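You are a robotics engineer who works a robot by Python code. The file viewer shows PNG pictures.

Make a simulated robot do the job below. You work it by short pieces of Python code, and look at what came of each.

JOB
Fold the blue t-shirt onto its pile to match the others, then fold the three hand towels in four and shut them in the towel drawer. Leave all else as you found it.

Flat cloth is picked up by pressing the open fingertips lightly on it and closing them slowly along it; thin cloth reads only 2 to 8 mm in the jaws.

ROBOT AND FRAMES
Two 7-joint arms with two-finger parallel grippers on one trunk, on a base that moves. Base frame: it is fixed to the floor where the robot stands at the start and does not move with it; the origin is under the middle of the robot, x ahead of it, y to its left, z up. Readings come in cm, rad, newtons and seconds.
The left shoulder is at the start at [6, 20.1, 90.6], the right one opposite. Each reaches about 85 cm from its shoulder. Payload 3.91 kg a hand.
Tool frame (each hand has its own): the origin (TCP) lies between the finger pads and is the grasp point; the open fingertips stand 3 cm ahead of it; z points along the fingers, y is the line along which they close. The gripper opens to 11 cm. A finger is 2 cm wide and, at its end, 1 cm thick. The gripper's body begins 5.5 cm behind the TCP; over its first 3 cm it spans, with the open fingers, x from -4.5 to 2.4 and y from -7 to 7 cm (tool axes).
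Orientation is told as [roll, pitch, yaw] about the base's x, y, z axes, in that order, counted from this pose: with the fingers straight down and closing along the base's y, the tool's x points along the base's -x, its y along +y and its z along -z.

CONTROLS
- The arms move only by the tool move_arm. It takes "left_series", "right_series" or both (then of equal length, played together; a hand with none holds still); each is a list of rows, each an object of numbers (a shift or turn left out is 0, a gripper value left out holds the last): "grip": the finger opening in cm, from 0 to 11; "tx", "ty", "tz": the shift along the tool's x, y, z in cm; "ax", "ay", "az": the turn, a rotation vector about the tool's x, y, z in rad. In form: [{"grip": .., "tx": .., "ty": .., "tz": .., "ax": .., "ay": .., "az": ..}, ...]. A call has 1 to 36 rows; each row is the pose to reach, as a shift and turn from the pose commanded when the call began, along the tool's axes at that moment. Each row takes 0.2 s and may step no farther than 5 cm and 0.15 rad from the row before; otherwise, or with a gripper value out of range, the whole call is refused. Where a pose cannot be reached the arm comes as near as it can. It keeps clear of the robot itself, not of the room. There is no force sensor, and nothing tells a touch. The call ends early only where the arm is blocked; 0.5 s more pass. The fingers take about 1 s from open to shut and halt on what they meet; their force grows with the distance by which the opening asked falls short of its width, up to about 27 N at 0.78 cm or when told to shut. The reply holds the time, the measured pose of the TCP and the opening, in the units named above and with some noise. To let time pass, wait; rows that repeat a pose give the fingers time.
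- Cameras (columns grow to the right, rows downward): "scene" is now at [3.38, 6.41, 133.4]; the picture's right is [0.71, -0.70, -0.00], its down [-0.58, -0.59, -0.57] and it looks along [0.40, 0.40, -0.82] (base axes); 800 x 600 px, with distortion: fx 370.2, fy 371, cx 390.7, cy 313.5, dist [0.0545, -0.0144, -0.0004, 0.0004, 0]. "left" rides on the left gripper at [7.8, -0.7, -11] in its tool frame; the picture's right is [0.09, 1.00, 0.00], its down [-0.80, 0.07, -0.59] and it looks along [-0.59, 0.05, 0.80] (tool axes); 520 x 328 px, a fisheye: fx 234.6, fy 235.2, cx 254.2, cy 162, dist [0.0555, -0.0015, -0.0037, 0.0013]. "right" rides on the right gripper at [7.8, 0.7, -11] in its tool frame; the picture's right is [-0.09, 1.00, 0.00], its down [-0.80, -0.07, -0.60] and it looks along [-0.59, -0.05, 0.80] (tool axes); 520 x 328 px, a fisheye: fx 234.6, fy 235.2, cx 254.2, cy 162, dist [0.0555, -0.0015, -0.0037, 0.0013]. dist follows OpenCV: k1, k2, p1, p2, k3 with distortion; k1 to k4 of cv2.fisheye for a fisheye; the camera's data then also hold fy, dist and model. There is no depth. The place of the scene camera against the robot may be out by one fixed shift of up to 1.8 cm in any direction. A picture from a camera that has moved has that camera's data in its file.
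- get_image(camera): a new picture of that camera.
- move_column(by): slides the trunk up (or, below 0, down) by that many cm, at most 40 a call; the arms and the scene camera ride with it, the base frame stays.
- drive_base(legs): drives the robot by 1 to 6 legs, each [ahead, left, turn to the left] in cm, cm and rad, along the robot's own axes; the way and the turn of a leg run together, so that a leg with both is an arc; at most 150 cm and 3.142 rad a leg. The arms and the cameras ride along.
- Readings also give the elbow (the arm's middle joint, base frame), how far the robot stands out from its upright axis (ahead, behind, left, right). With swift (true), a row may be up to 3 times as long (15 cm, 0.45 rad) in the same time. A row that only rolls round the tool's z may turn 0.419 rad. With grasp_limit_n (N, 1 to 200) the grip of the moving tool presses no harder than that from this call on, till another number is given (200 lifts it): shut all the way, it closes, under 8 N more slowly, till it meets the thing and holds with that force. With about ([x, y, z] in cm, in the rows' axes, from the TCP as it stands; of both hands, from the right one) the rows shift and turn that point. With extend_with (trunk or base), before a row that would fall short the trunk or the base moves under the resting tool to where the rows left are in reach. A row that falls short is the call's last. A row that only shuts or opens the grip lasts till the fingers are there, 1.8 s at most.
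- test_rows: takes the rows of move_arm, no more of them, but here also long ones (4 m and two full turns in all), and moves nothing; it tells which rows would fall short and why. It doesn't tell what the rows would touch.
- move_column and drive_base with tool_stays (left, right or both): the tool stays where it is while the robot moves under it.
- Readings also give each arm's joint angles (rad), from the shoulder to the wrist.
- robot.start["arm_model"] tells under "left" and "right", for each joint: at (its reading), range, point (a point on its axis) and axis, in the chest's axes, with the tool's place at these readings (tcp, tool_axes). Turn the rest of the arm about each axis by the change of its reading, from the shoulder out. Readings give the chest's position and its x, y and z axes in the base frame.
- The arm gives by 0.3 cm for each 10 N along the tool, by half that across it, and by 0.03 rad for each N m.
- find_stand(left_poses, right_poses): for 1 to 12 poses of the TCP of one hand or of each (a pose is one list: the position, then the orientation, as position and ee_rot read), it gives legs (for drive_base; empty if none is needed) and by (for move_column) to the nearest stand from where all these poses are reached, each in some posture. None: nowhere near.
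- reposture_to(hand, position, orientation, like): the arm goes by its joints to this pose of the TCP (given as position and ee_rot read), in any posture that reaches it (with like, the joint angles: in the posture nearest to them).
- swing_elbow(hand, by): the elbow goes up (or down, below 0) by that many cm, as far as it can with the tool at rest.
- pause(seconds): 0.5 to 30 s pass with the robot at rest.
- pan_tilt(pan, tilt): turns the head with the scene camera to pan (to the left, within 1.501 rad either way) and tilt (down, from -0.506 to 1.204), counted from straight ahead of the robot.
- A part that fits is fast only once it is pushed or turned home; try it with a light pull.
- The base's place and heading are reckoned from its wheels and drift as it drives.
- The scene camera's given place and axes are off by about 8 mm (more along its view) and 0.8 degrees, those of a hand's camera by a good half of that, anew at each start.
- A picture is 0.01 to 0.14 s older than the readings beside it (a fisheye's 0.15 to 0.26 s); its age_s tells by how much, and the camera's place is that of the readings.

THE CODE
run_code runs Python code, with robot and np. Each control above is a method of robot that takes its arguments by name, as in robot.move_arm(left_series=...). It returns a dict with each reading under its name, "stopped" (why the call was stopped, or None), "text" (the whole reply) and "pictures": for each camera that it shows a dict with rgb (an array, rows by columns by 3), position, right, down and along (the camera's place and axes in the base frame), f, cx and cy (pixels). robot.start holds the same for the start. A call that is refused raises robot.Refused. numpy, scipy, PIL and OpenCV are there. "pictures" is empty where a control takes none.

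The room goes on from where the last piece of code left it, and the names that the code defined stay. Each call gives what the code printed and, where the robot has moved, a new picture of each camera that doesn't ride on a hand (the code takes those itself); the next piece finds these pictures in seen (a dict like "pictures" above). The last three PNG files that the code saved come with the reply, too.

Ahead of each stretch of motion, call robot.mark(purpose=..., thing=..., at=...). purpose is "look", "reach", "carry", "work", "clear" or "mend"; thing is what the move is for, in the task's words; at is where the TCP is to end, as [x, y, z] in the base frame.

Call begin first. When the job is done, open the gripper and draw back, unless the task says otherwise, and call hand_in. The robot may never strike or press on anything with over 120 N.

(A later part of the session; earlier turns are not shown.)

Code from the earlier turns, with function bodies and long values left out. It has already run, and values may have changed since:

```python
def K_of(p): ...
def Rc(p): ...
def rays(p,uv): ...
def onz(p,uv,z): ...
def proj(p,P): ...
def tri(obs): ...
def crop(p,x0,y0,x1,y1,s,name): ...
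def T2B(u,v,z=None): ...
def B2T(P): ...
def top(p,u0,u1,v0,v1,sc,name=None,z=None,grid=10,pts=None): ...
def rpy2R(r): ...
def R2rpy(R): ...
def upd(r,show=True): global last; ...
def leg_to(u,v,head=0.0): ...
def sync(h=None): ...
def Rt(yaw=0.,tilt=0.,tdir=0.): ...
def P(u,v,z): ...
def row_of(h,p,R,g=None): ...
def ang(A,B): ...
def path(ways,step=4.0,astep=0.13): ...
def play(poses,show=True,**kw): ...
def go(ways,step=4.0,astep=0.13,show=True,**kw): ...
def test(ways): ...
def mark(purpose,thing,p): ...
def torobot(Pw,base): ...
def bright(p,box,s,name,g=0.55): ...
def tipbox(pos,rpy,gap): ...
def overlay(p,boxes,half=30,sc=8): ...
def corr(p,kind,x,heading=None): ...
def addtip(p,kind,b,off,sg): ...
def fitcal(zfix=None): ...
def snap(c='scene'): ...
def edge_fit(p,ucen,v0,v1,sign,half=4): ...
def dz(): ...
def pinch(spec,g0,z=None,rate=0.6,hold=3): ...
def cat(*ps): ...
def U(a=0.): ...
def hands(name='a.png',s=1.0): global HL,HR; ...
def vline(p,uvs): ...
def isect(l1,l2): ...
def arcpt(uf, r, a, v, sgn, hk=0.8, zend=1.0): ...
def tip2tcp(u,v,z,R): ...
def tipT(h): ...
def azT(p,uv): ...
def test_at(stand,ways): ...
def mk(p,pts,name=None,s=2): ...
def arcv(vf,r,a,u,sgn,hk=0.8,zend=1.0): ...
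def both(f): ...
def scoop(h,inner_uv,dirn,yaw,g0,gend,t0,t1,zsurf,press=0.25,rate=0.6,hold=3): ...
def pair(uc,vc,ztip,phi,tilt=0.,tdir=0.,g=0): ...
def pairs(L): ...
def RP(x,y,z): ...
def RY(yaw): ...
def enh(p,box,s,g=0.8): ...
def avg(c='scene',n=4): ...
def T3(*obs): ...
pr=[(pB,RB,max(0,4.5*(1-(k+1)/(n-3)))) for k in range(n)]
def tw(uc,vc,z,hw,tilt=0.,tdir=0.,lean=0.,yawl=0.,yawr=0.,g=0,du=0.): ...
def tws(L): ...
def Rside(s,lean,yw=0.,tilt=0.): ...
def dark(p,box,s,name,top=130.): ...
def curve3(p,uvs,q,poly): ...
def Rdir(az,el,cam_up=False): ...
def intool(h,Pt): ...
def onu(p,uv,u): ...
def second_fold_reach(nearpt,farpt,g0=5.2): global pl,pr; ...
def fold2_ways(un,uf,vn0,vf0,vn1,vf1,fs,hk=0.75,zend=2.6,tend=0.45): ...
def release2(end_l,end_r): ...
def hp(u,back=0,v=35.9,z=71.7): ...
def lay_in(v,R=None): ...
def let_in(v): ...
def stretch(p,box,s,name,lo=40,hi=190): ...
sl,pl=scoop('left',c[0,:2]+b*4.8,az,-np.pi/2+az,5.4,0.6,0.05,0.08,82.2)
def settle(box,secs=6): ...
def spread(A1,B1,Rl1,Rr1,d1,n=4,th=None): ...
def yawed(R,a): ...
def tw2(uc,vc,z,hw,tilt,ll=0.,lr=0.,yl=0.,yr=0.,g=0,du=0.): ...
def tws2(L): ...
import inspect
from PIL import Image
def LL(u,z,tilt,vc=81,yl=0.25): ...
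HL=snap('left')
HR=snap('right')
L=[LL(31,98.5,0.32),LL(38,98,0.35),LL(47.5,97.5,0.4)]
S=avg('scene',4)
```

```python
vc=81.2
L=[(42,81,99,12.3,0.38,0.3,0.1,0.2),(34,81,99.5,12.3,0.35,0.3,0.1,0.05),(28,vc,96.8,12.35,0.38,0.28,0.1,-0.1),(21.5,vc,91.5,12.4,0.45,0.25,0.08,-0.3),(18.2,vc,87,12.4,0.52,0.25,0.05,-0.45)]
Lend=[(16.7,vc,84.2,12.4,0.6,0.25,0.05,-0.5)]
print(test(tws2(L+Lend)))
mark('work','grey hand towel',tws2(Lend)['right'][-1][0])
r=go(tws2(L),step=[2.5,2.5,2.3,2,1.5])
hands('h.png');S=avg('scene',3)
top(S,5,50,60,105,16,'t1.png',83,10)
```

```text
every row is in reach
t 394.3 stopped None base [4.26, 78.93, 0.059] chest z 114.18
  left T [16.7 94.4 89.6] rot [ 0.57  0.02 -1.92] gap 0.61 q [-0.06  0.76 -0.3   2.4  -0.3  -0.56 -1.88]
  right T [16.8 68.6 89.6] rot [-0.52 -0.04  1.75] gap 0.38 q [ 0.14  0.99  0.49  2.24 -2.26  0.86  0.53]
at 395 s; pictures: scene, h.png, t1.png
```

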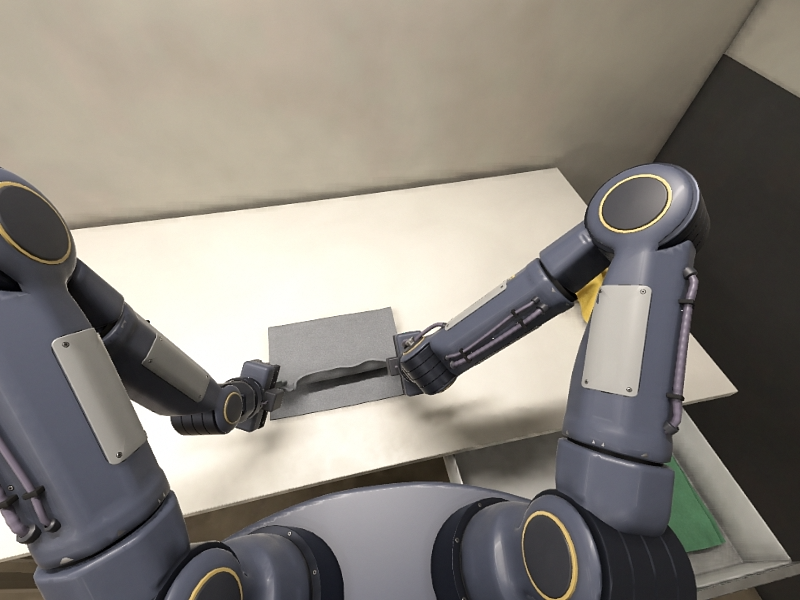

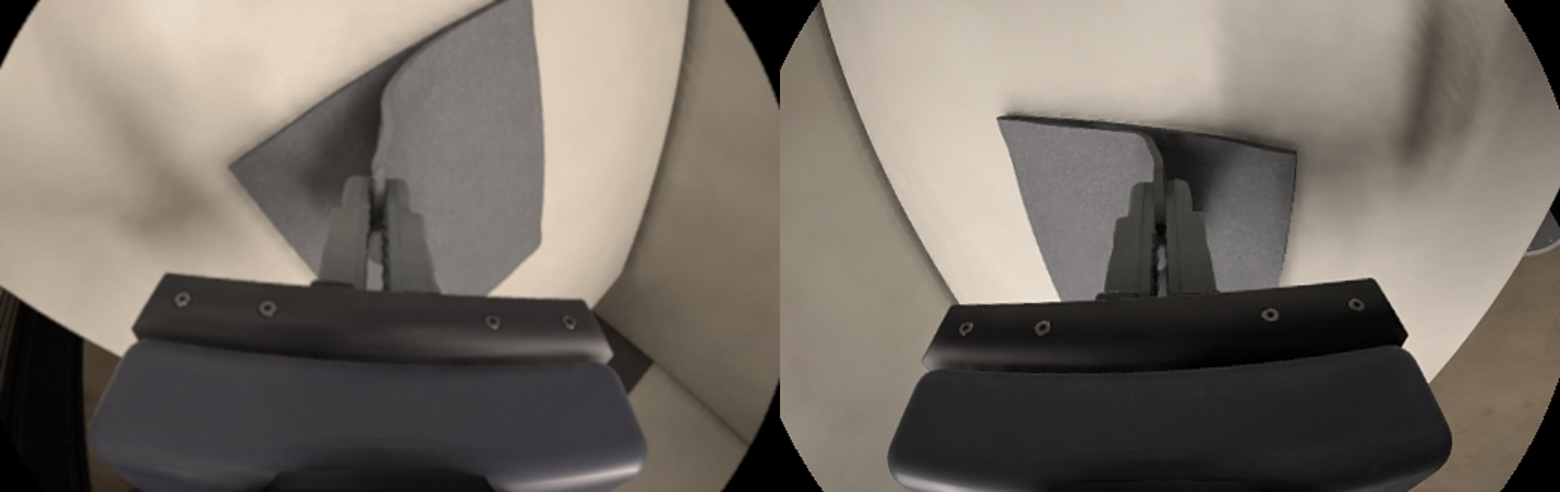

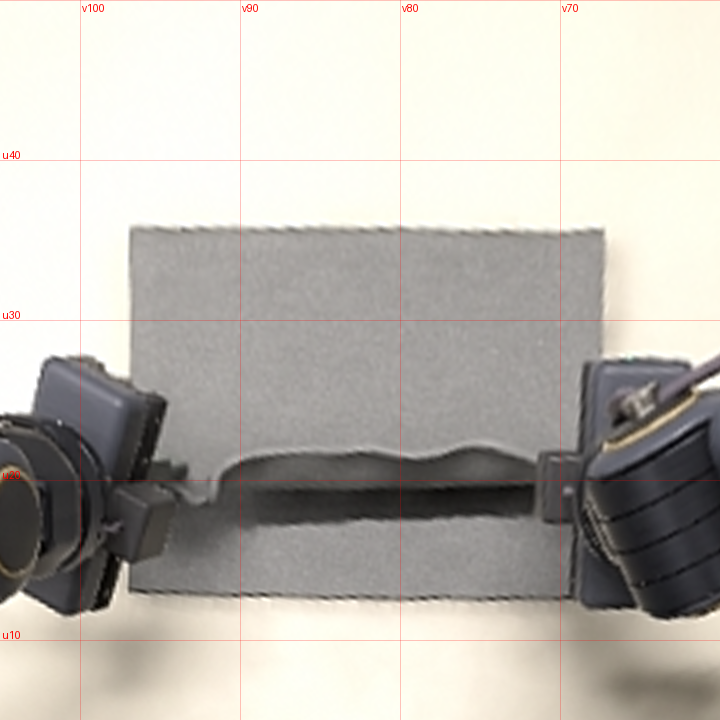

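```python
Lend=[(16.5,vc,84.1,12.4,0.68,0.25,0.05,-0.5)]
r=go(tws2(Lend),step=1.0)
hands('h.png');S=avg('scene',3)
top(S,5,50,60,105,16,'t1.png',83,10)
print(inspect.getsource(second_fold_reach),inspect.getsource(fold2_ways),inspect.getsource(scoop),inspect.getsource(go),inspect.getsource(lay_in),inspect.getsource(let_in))
```

```text
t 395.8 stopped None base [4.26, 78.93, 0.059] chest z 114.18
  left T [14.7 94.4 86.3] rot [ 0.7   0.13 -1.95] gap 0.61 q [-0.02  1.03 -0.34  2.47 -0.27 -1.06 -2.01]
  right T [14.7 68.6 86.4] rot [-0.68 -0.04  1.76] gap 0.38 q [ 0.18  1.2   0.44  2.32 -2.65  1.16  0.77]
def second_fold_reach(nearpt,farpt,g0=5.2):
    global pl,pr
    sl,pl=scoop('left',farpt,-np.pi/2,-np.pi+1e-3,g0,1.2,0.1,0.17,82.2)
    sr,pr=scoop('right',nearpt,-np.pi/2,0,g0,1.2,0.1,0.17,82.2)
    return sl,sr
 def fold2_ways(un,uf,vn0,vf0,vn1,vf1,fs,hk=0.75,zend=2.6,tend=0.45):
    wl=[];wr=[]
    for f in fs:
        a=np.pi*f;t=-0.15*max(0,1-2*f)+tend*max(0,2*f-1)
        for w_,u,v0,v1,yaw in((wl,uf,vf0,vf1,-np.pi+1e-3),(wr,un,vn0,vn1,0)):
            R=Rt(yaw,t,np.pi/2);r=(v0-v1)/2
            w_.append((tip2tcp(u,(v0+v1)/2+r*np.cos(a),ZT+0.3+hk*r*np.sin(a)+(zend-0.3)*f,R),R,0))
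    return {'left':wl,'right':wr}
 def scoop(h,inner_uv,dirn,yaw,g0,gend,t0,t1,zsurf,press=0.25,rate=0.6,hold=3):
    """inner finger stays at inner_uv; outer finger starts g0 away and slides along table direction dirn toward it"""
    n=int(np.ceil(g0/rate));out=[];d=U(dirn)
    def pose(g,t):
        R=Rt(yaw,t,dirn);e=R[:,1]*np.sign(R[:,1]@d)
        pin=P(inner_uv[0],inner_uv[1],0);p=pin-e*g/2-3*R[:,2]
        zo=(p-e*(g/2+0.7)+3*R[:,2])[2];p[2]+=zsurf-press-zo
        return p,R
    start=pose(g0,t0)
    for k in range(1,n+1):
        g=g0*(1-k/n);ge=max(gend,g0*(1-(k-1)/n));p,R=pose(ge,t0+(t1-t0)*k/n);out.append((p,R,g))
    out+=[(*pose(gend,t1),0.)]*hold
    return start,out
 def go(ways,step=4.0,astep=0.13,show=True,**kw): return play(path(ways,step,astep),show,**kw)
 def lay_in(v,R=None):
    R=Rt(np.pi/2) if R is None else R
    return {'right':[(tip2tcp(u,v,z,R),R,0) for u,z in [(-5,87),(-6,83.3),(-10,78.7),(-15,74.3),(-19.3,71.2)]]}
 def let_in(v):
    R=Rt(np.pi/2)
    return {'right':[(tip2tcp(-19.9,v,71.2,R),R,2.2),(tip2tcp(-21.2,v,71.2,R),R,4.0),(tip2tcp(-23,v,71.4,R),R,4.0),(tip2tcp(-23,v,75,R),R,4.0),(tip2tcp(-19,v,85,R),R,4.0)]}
at 396 s; pictures: scene, h.png, t1.png
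```

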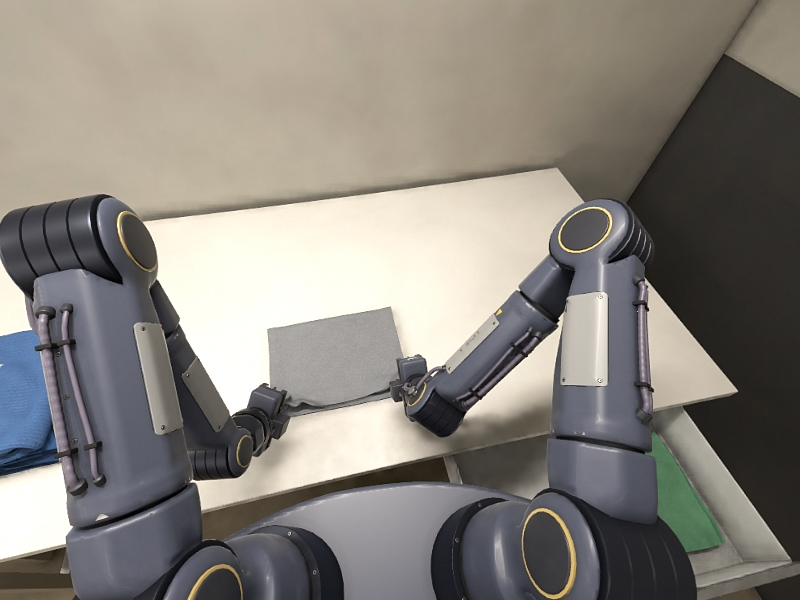

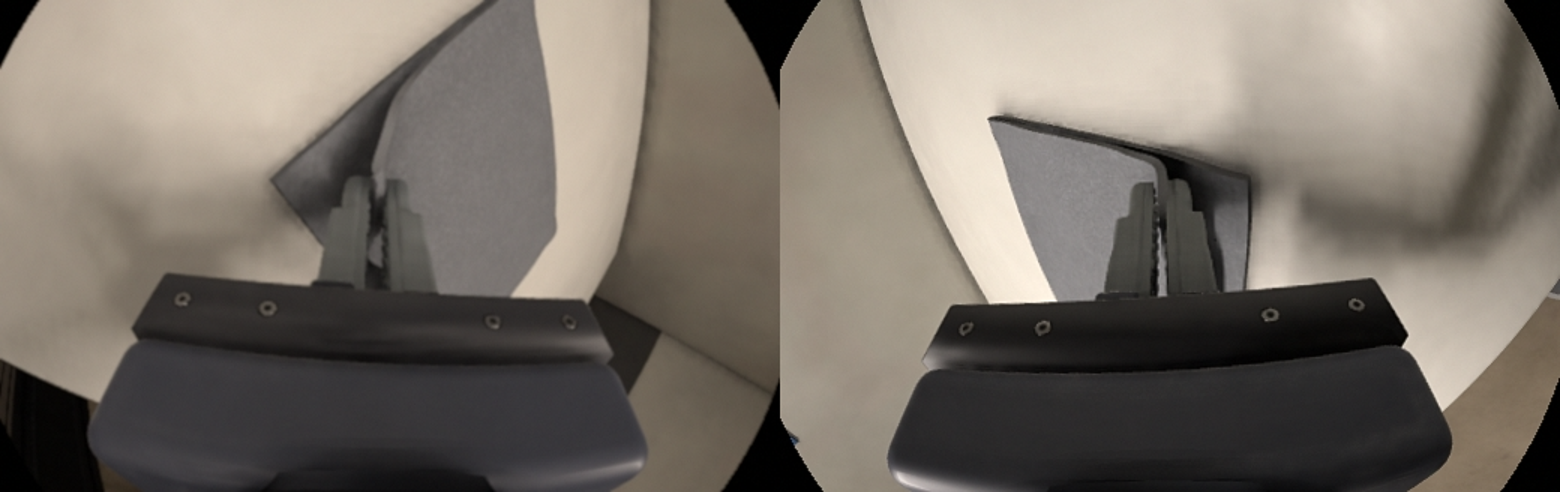

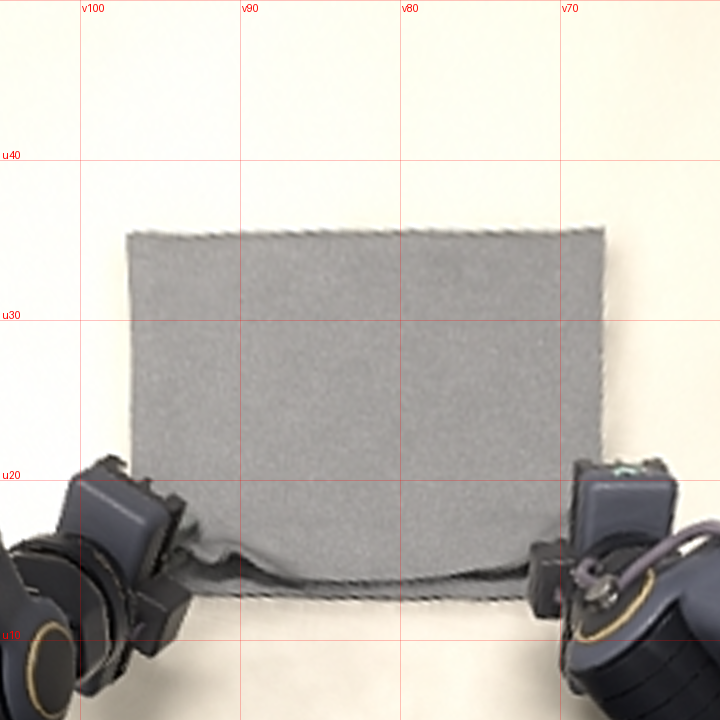

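```python
def rel1(h,az,yw,lean):
    t=tipT(h);d=np.array([np.cos(az),np.sin(az)]);out=[]
    for s,z,tl,g in[(0.5,84.4,0.64,1.5),(1.1,84.7,0.52,2.8),(5.6,84.8,0.35,2.8),(6.3,91.5,0.25,3.2)]:
        R=tw2(0,0,0,0,tl,lean*tl/0.68,lean,yw,yw)[0 if h=='left' else 1][1]
        out.append((tip2tcp(t[0]+s*d[0],t[1]+s*d[1],z,R),R,g))
    return out
w={'left':rel1('left',np.pi-0.55,-0.5,0.25),'right':rel1('right',np.pi,0,0.05)}
print(test(w))
mark('clear','grey hand towel',w['right'][-1][0])
r=go(w,step=[0.3,0.4,1.2,2.5])
hands('h.png');S=avg('scene',3)
top(S,5,50,60,105,16,'t1.png',83,10)
```

```text
every row is in reach
t 398.4 stopped None base [4.26, 78.93, 0.059] chest z 114.18
  left T [10.2 97.2 94.4] rot [ 0.26  0.04 -1.91] gap 3.22 q [-0.44  0.47 -0.6   2.5  -0.09 -0.04 -1.99]
  right T [ 9.6 68.6 94.4] rot [-0.25 -0.05  1.74] gap 3.14 q [ 0.1   0.74  0.59  2.33 -1.6   0.72  0.15]
at 398 s; pictures: scene, h.png, t1.png
```

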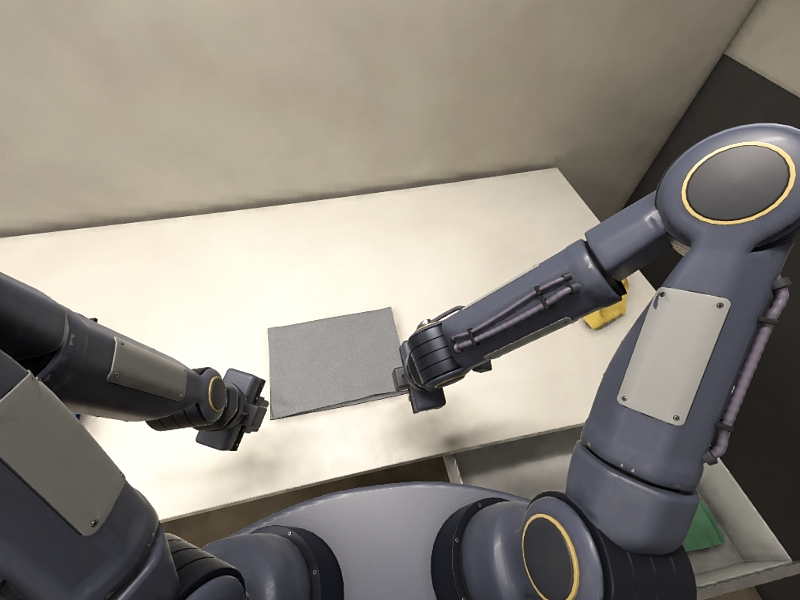

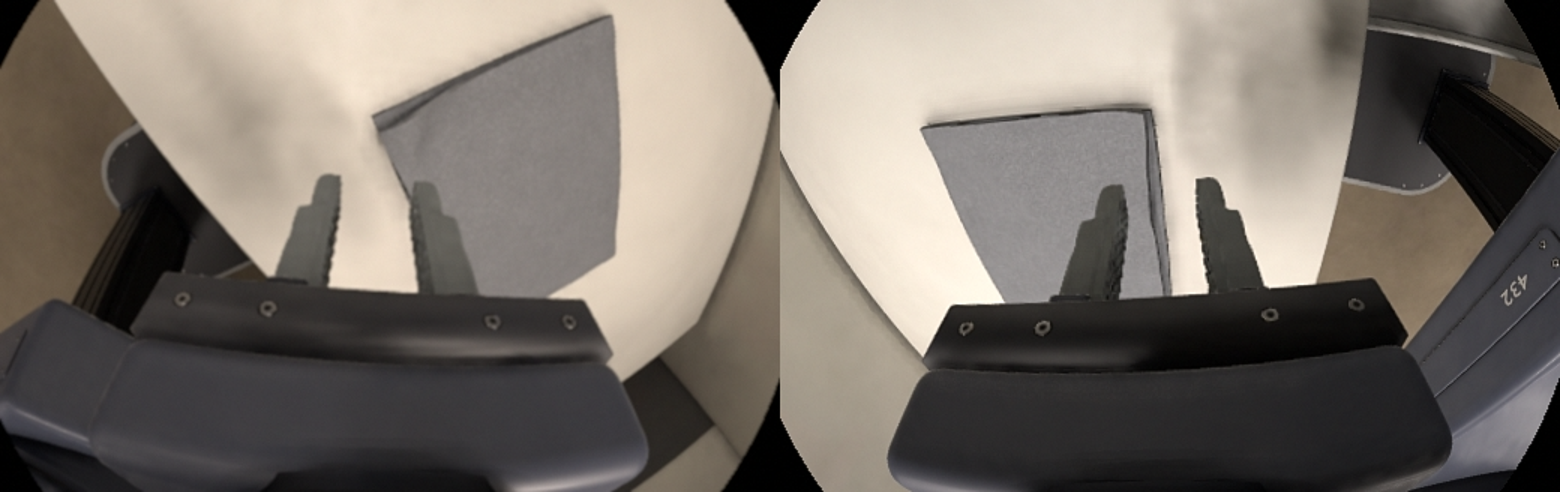

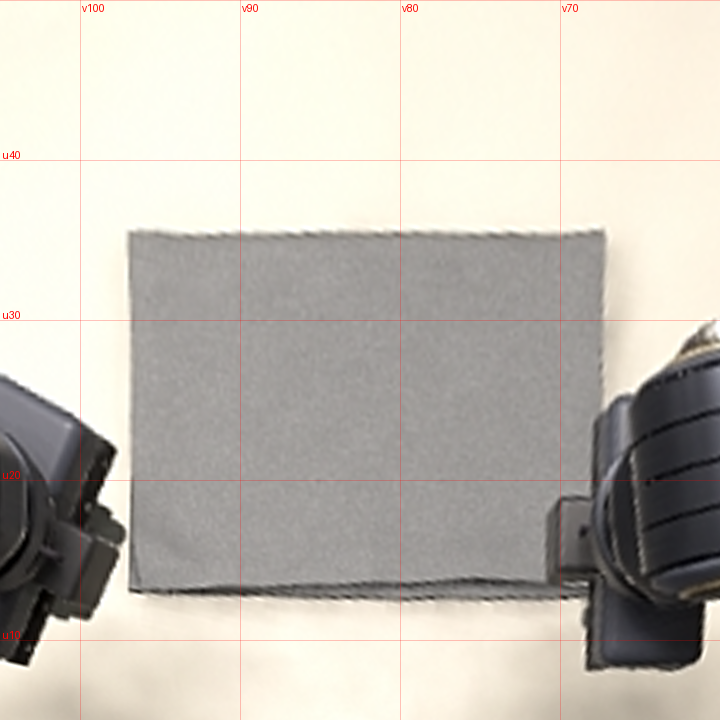

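```python
un,uf=15.5,33.1;vL=97.0
sl,sr=second_fold_reach((un,vL-4.6),(uf,vL-4.6))
up=lambda s,d:(s[0]+np.array([0,0,d]),s[1],5.2)
w={'left':[(P(24,97,95),Rt(-2.7,0.1,0),4.5),up(sl,4.5)],'right':[(P(12.5,80,94),Rt(0.7,0.1,0),4.5),up(sr,4.5)]}
print(test(w))
print(test({'left':w['left']+[up(sl,0)],'right':w['right']+[up(sr,0)]}))
```

```text
every row is in reach
every row is in reach
at 398 s; pictures: scene
```

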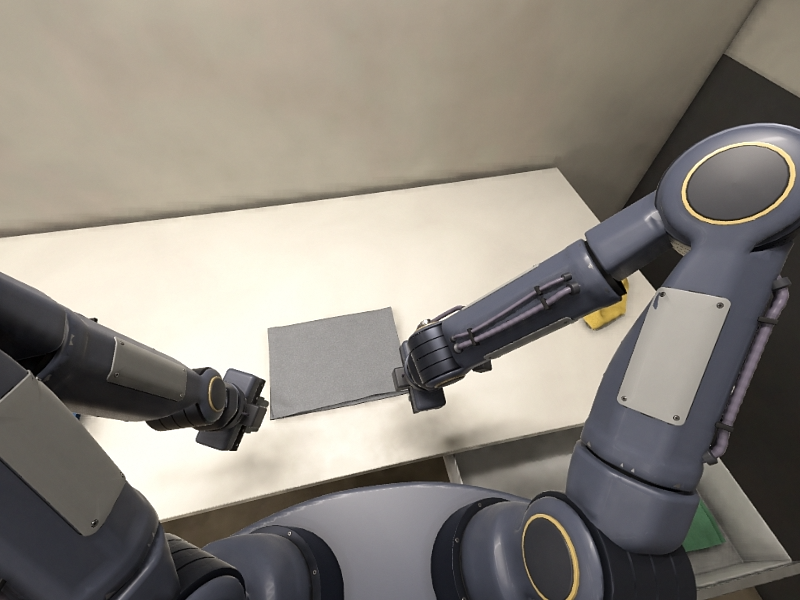

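```python
mark('reach','grey hand towel',sr[0])
r=go(w,step=3.5)
hands('h.png');S=avg('scene',2)
for H,uu in((HL,uf),(HR,un)):
    print(proj(H,T2B(np.array([uu,uu]),np.array([vL,vL-4.6]),82.6))*1.5)
```

```text
t 402.0 stopped None base [4.26, 78.93, 0.059] chest z 114.05
  left T [32.9 95.3 89.8] rot [ 0.1   0.   -2.98] gap 5.21 q [ 0.1   0.93  0.03  1.45 -0.4   0.76 -2.84]
  right T [15.6 95.2 89.7] rot [-0.1  -0.    0.16] gap 5.16 q [-0.56  1.4   0.54  1.29 -0.99  1.15  1.38]
[[336.92869632 154.1633029 ]
 [418.15388583 157.26931702]]
[[424.4896658  158.98872709]
 [341.84868026 162.44054593]]
at 402 s; pictures: scene, h.png
```

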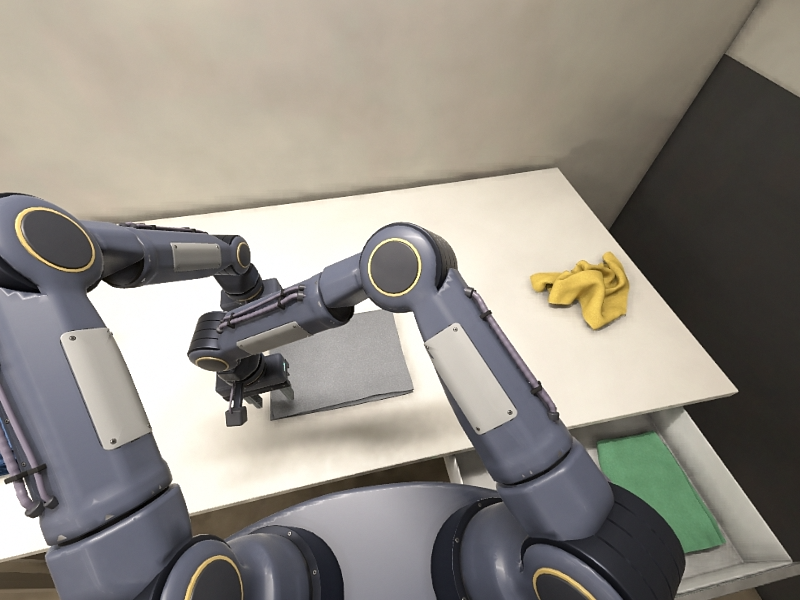

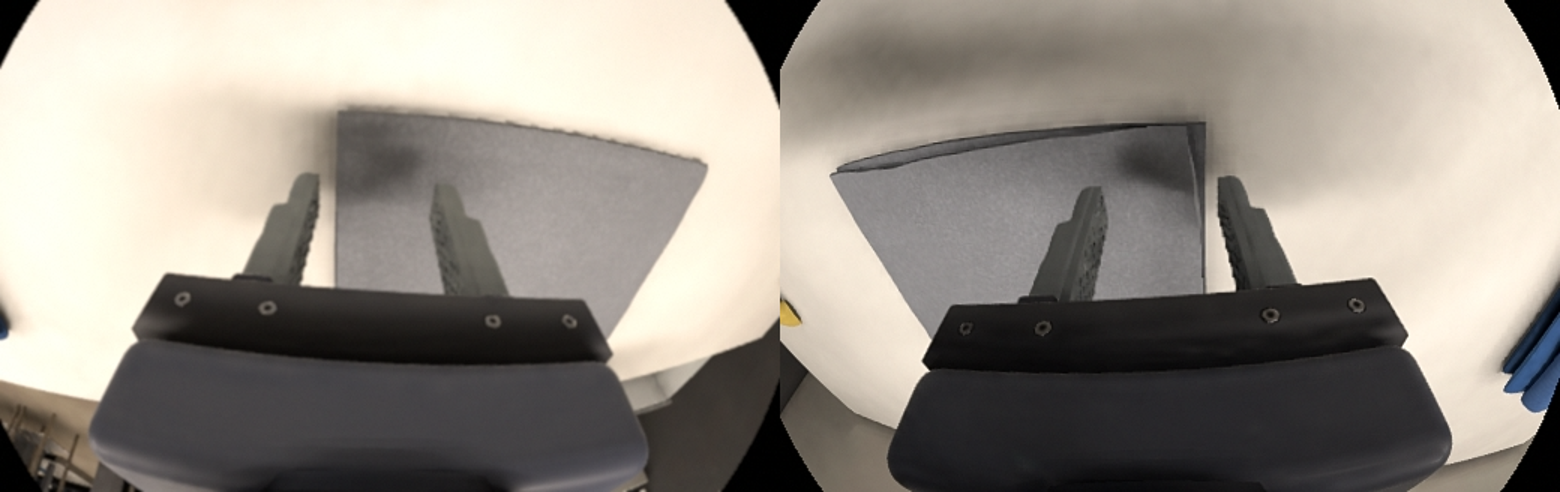

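```python
r=go({'left':[up(sl,0)],'right':[up(sr,0)]},step=1.5,show=False)
r=play({'left':pl,'right':pr})
hands('h.png')
print(tipT('left'),tipT('right'))
```

```text
t 405.5 stopped None base [4.26, 78.94, 0.059] chest z 114.15
  left T [33.  93.6 85.5] rot [ 0.18  0.   -2.98] gap 0.96 q [ 0.19  1.04  0.13  1.42 -0.45  0.69 -2.82]
  right T [15.7 93.7 85.5] rot [-0.17 -0.    0.16] gap 0.97 q [-0.57  1.47  0.48  1.26 -1.01  1.14  1.38]
[33.0994     92.99135056 82.16993694] [15.5        92.99135086 82.16993705]
at 406 s; pictures: scene, h.png
```

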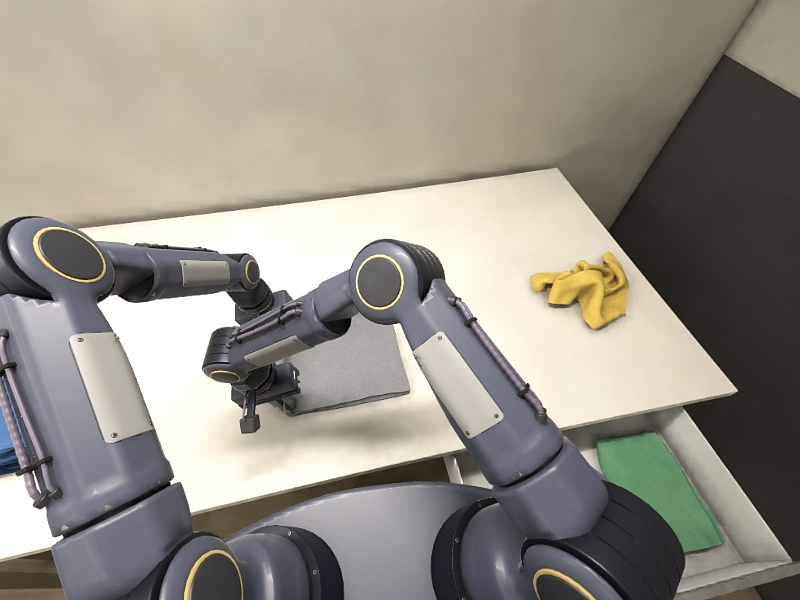

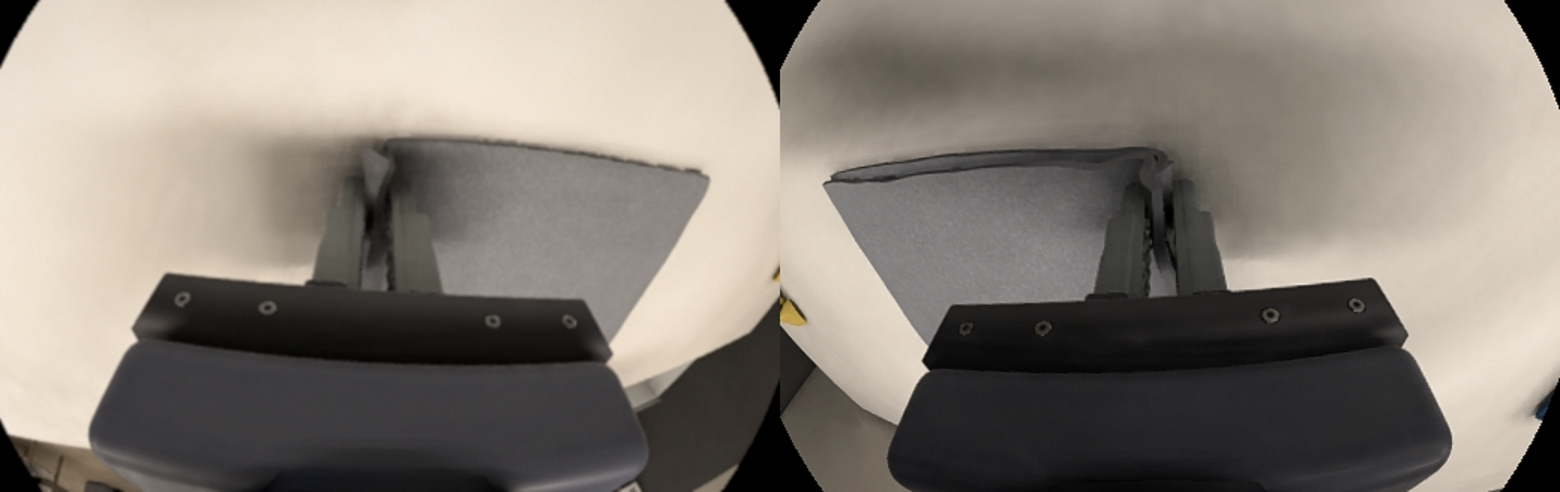

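```python
w=fold2_ways(un,uf,93,93,71.4,71.4,[0.12,0.25,0.38,0.5])
mark('work','grey hand towel',tip2tcp(un,71.4,84.6,Rt(0,0.45,np.pi/2)))
r=go(w,step=1.8)
hands('h.png');S=avg('scene',3)
top(S,5,50,60,105,16,'t1.png',82.8,10)
top(HR,5,45,60,100,16,'t2.png',82.8,5)
```

```text
t 408.3 stopped None base [4.26, 78.94, 0.059] chest z 114.01
  left T [32.9 82.2 94.5] rot [ 0.    0.   -2.98] gap 0.83 q [-0.19  1.    0.07  1.32 -0.49  0.96 -2.49]
  right T [15.5 82.1 94.7] rot [-0.    0.    0.16] gap 0.67 q [-0.24  1.05  0.57  1.74 -1.    0.99  1.31]
at 408 s; pictures: scene, h.png, t1.png, t2.png
```

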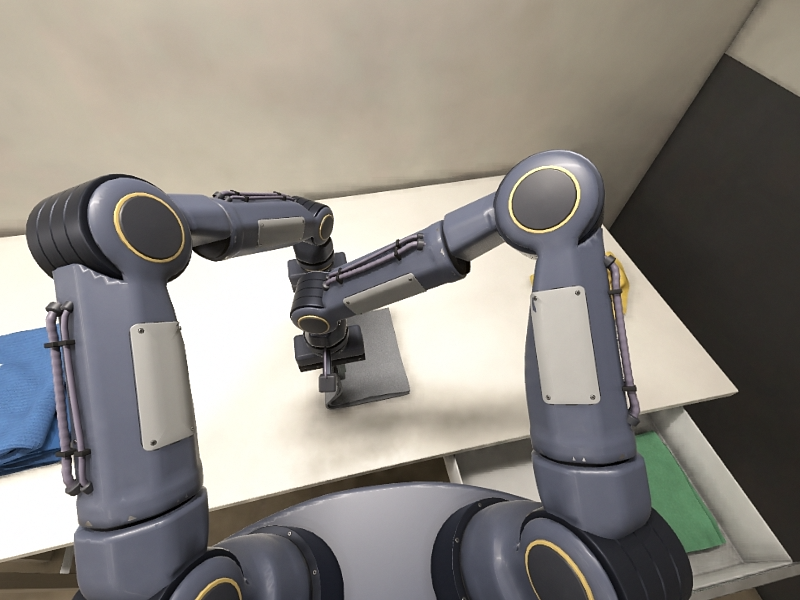

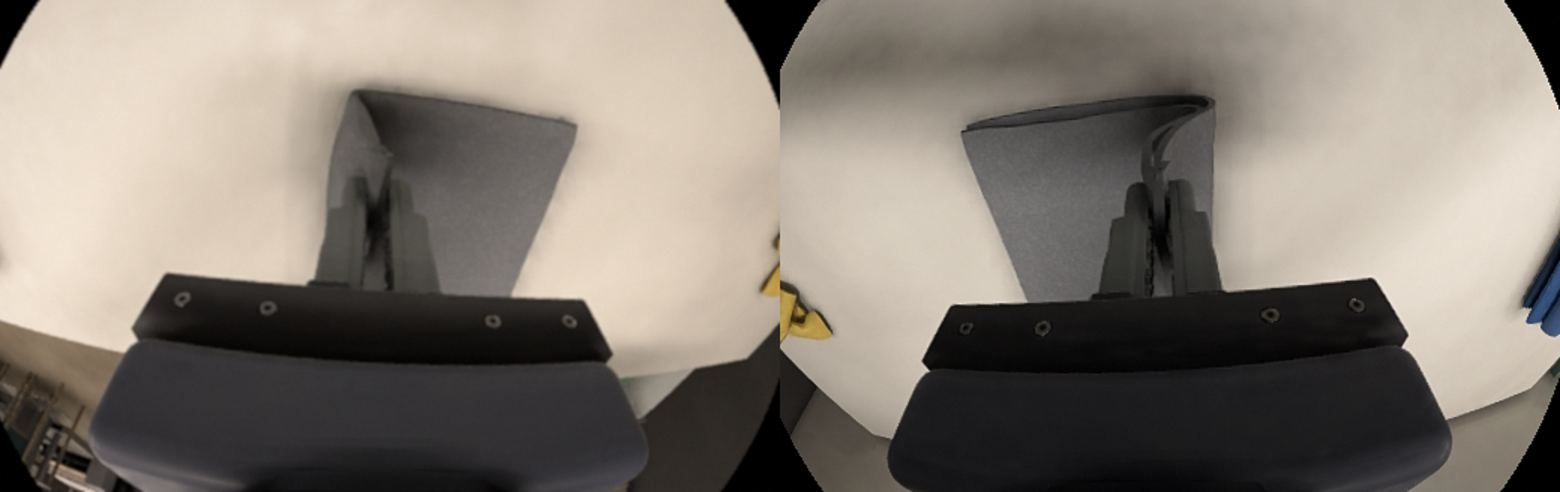

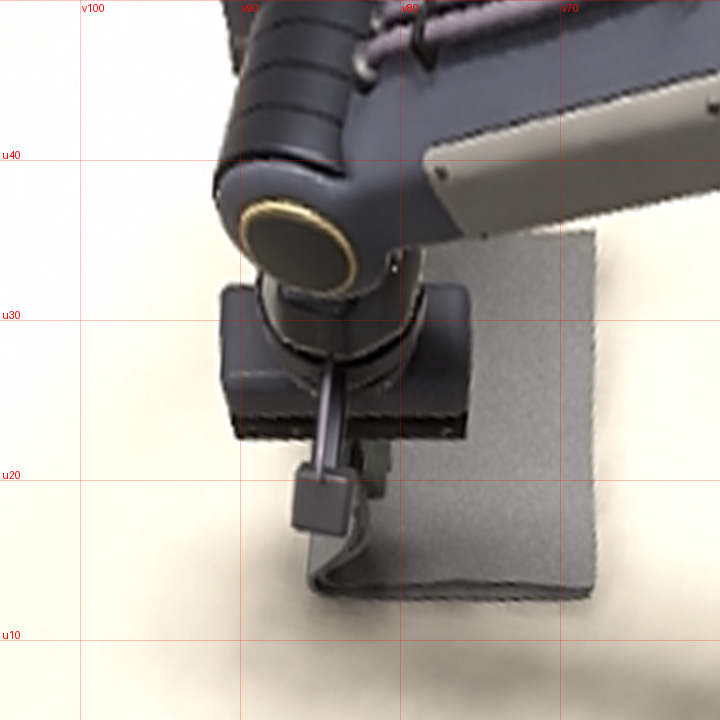

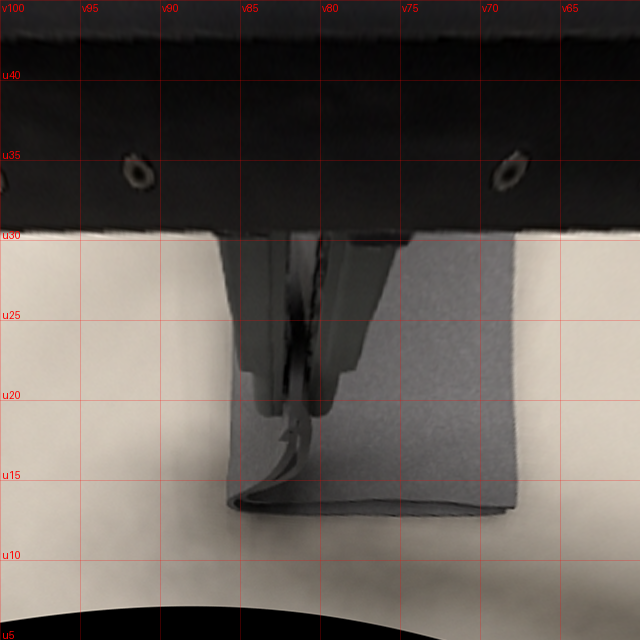

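```python
w=fold2_ways(un-0.1,uf,93,93,70.8,70.8,[0.62,0.75,0.88,1.0])
r=go(w,step=[1.8,1.8,1.6,1.2])
hands('h.png');S=avg('scene',3)
top(S,5,50,55,100,16,'t1.png',83.3,10)
```

```text
t 412.0 stopped None base [4.26, 78.93, 0.059] chest z 114.17
  left T [32.9 69.5 87.2] rot [-0.45 -0.   -2.98] gap 0.8 q [-0.52  1.61 -0.06  0.56 -0.59  1.48 -2.31]
  right T [15.4 69.5 87.2] rot [ 0.45 -0.01  0.16] gap 0.67 q [ 0.45  1.06  0.63  1.97 -1.07  0.52  0.82]
at 412 s; pictures: scene, h.png, t1.png
```

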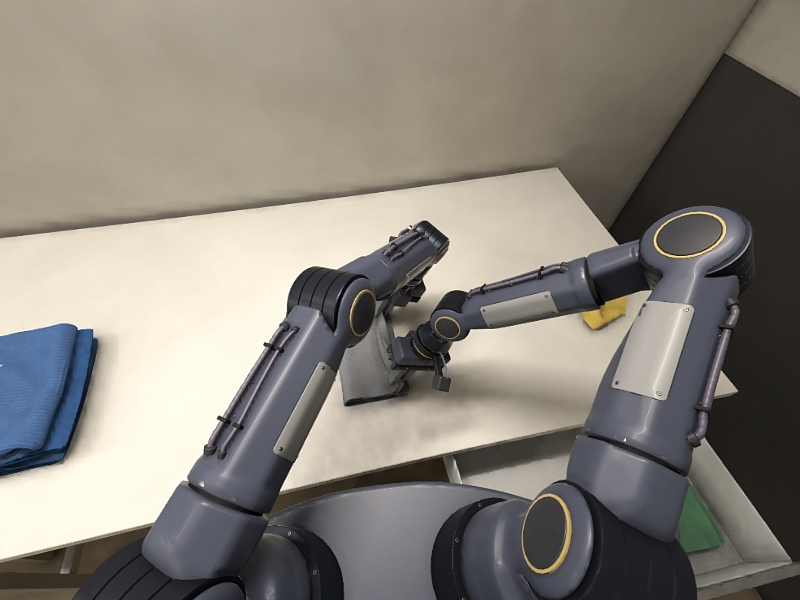

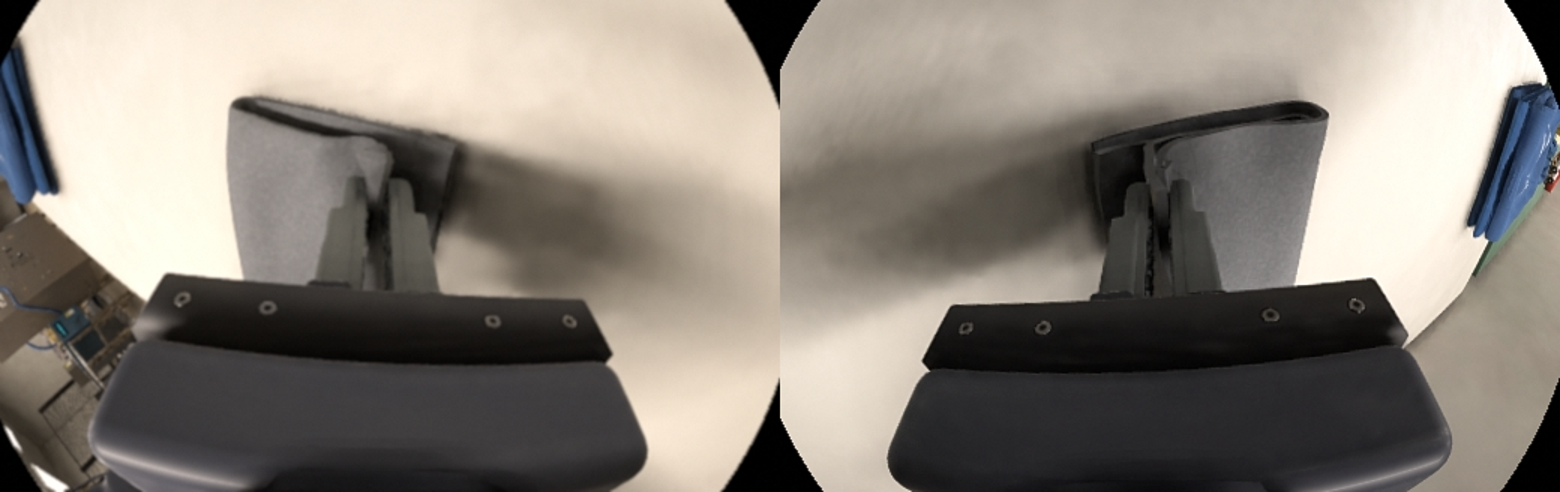

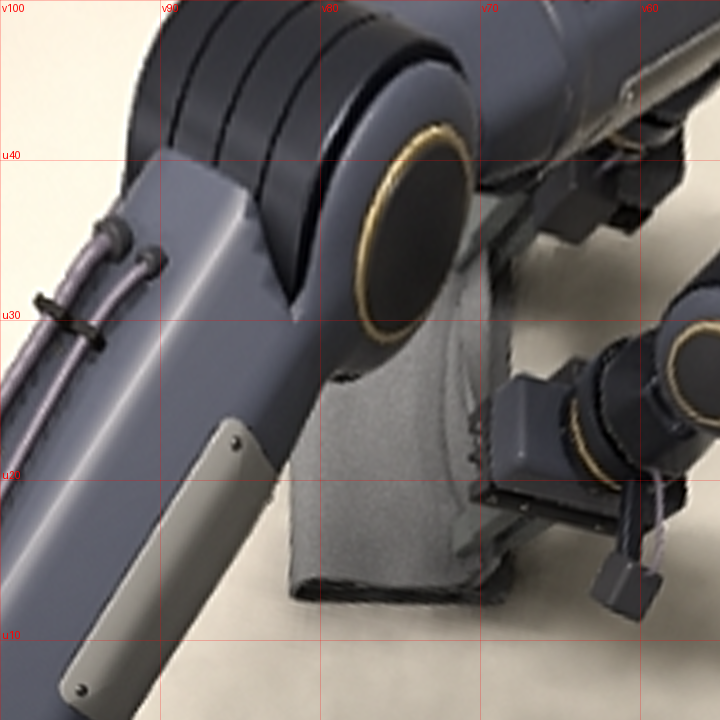

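```python
w=release2((P(30,95,104),Rt(-2.1),3.4),(P(12,66,99),Rt(1.0),5.0))
print(test(w))
mark('clear','grey hand towel',w['right'][-1][0])
r=go(w,step=[0.3,0.4,1.2,2.5,4])
hands('h.png');S=avg('scene',3)
top(S,5,45,58,98,18,'t1.png',83.3,10)
```

```text
every row is in reach
t 417.2 stopped None base [4.26, 78.93, 0.059] chest z 114.11
  left T [ 30.   95.2 104.1] rot [-0.   -0.   -1.94] gap 3.38 q [-0.15  0.63 -0.12  1.54 -0.33  1.03 -1.77]
  right T [12. 66. 99.] rot [-0.    0.    1.16] gap 5.02 q [ 0.3   0.73  0.83  2.08 -1.04  1.03  0.11]
at 417 s; pictures: scene, h.png, t1.png
```

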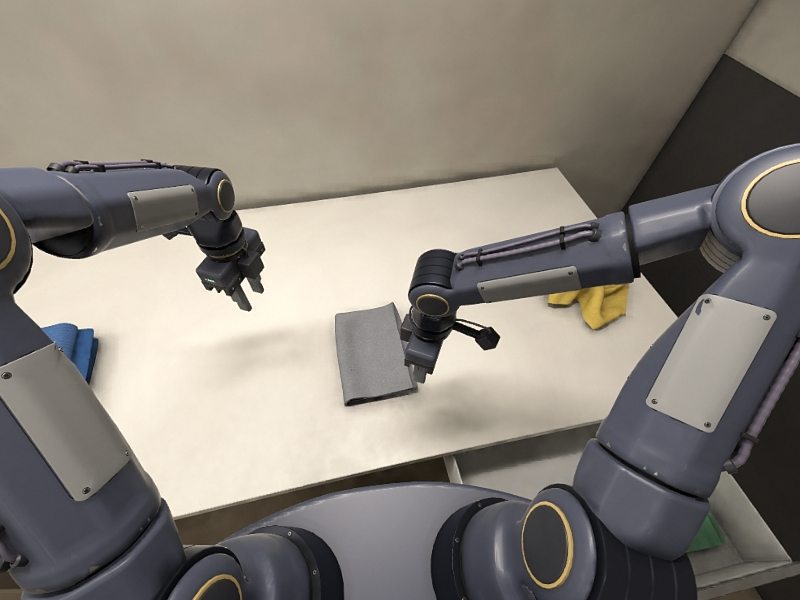

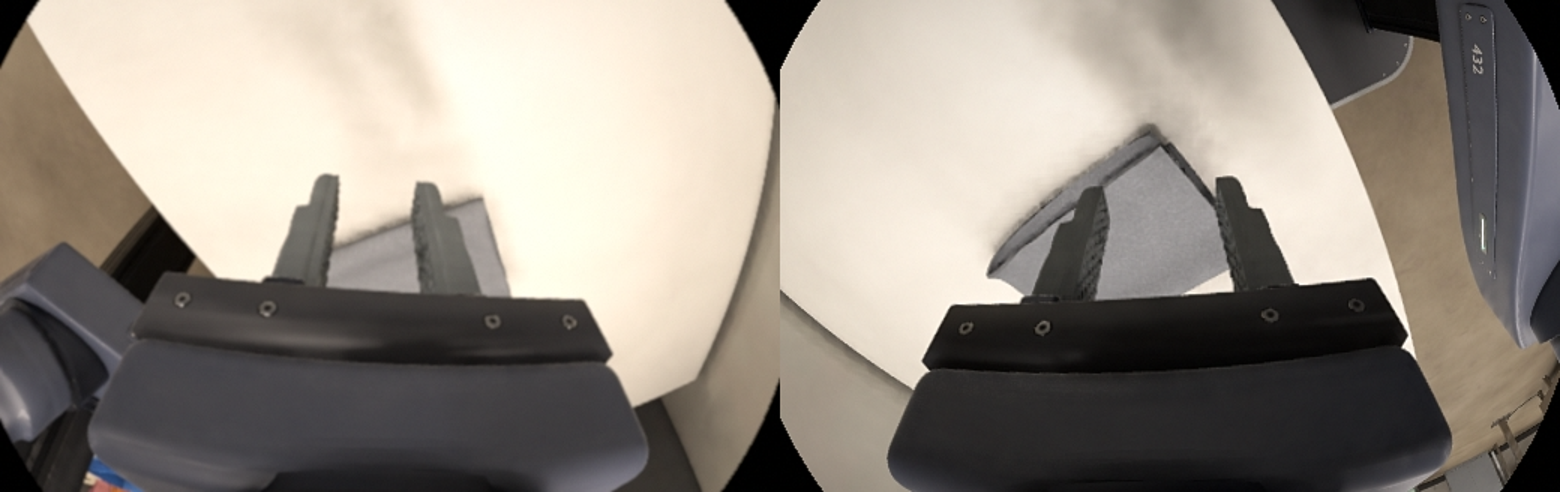

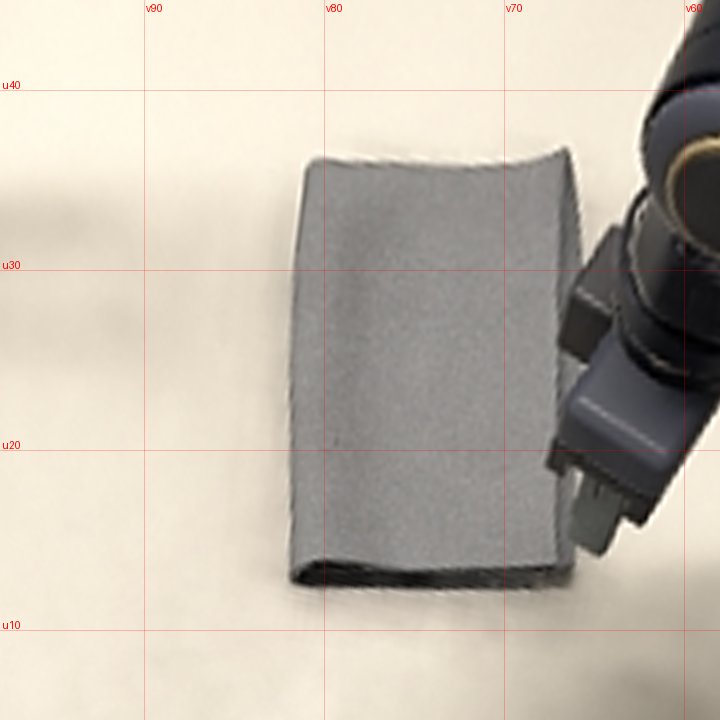

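```python
st,rows=scoop('right',(17.9,74.2),0,np.pi/2,6.2,2.0,0.2,0.3,82.2)
w={'right':[(st[0]+[0,0,5.0],st[1],6.2)]}
mark('reach','grey hand towel',st[0])
r=go(w,step=3)
HR=avg('right',3);enh(HR,(60,40,420,240),4,0.8).save('h.png')
print(proj(HR,T2B(np.array([12.6,12.6,12.6]),np.array([66,74.2,81.8]),82.3)))
top(HR,5,45,58,98,18,'t1.png',82.5,5)
```

```text
t 419.1 stopped None base [4.26, 78.93, 0.059] chest z 114.13
  left T [ 30.   95.2 104.2] rot [-0.   -0.   -1.94] gap 3.38 q [-0.15  0.62 -0.12  1.54 -0.33  1.02 -1.77]
  right T [14.4 74.1 90.8] rot [-0.2   0.    1.73] gap 6.19 q [ 0.03  1.04  0.65  2.05 -1.56  0.92  0.09]
[[290.66649413   3.2999669 ]
 [293.75007866 103.02760684]
 [293.52357372 171.68477738]]
at 419 s; pictures: scene, h.png, t1.png
```

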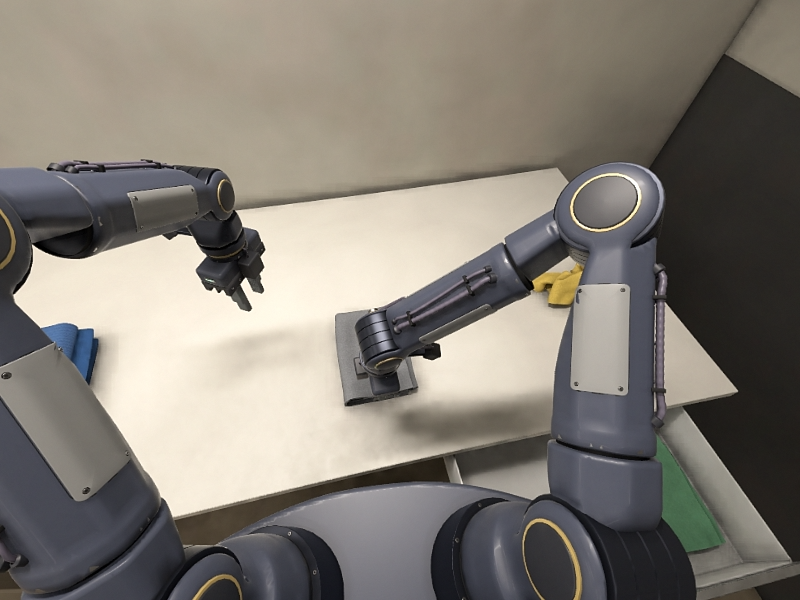

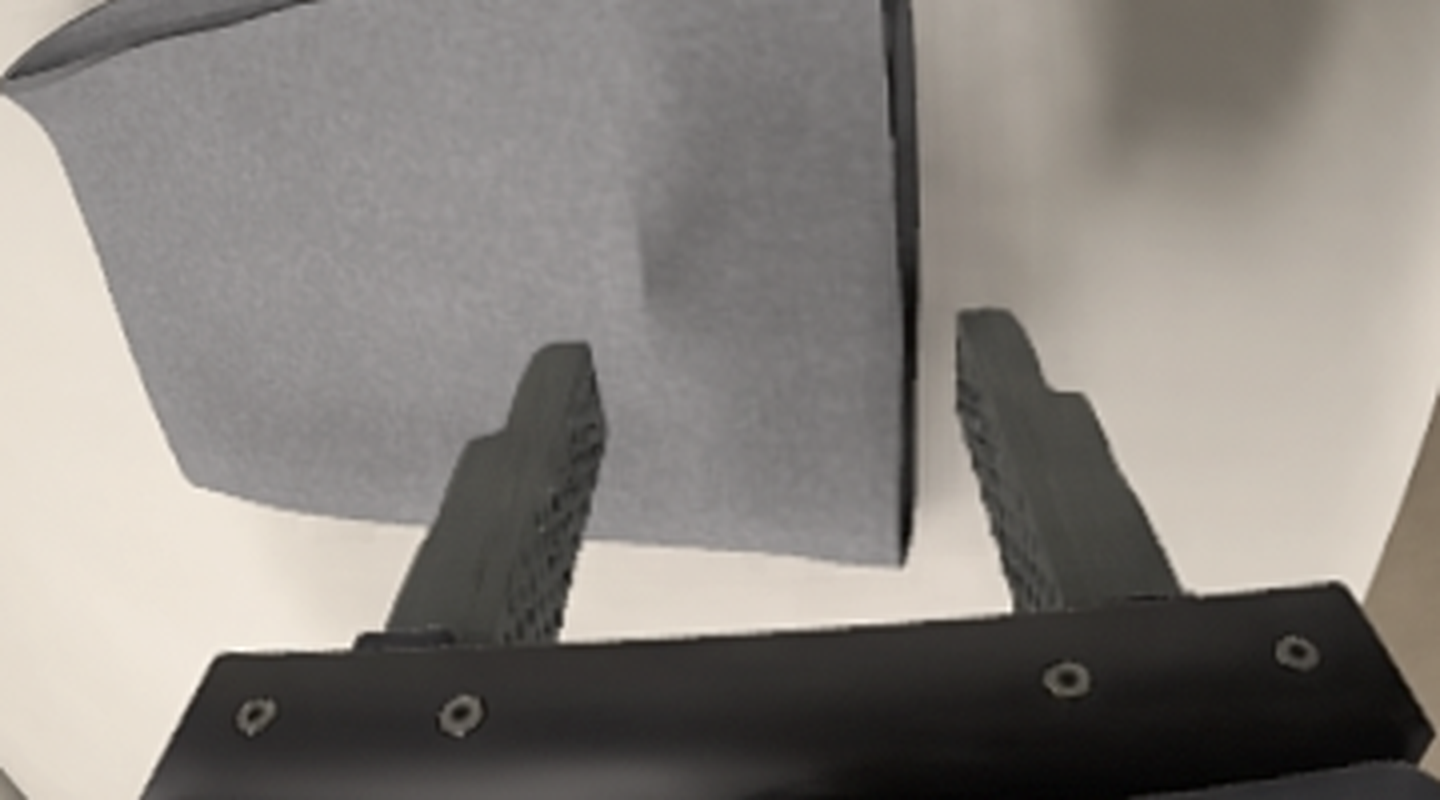

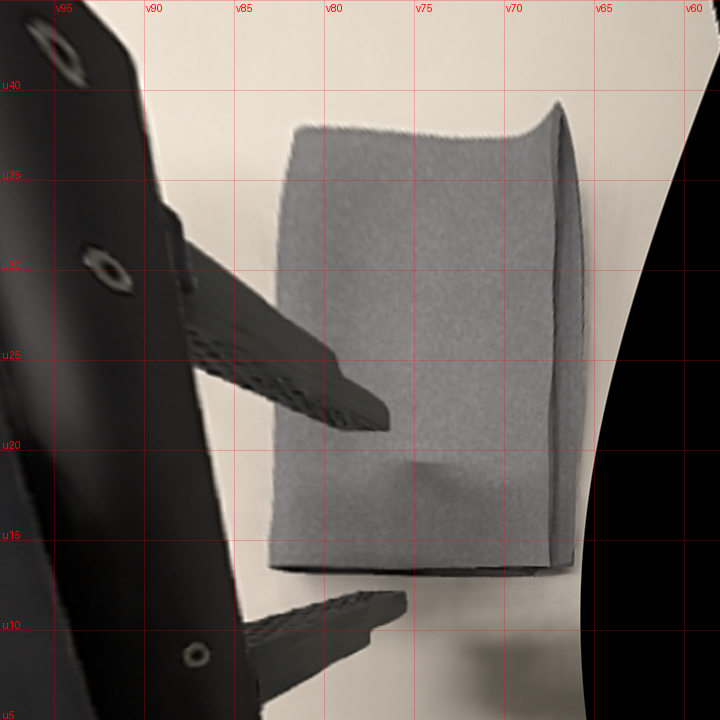

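```python
st,rows=scoop('right',(18.1,74.2),0,np.pi/2,6.2,2.0,0.2,0.3,82.2)
r=go({'right':[(st[0],st[1],6.2)]},step=1.5,show=False)
r=play({'right':rows})
HR=snap('right');enh(HR,(100,0,420,240),4,0.8).save('h.png')
```

```text
t 423.1 stopped None base [4.26, 78.94, 0.059] chest z 114.11
  left T [ 29.9  95.3 104.2] rot [-0.   -0.   -1.94] gap 3.38 q [-0.15  0.63 -0.12  1.53 -0.33  1.02 -1.77]
  right T [16.5 74.2 86. ] rot [-0.31 -0.01  1.74] gap 1.14 q [ 0.02  1.18  0.54  2.02 -1.89  0.88  0.29]
at 423 s; pictures: scene, h.png
```

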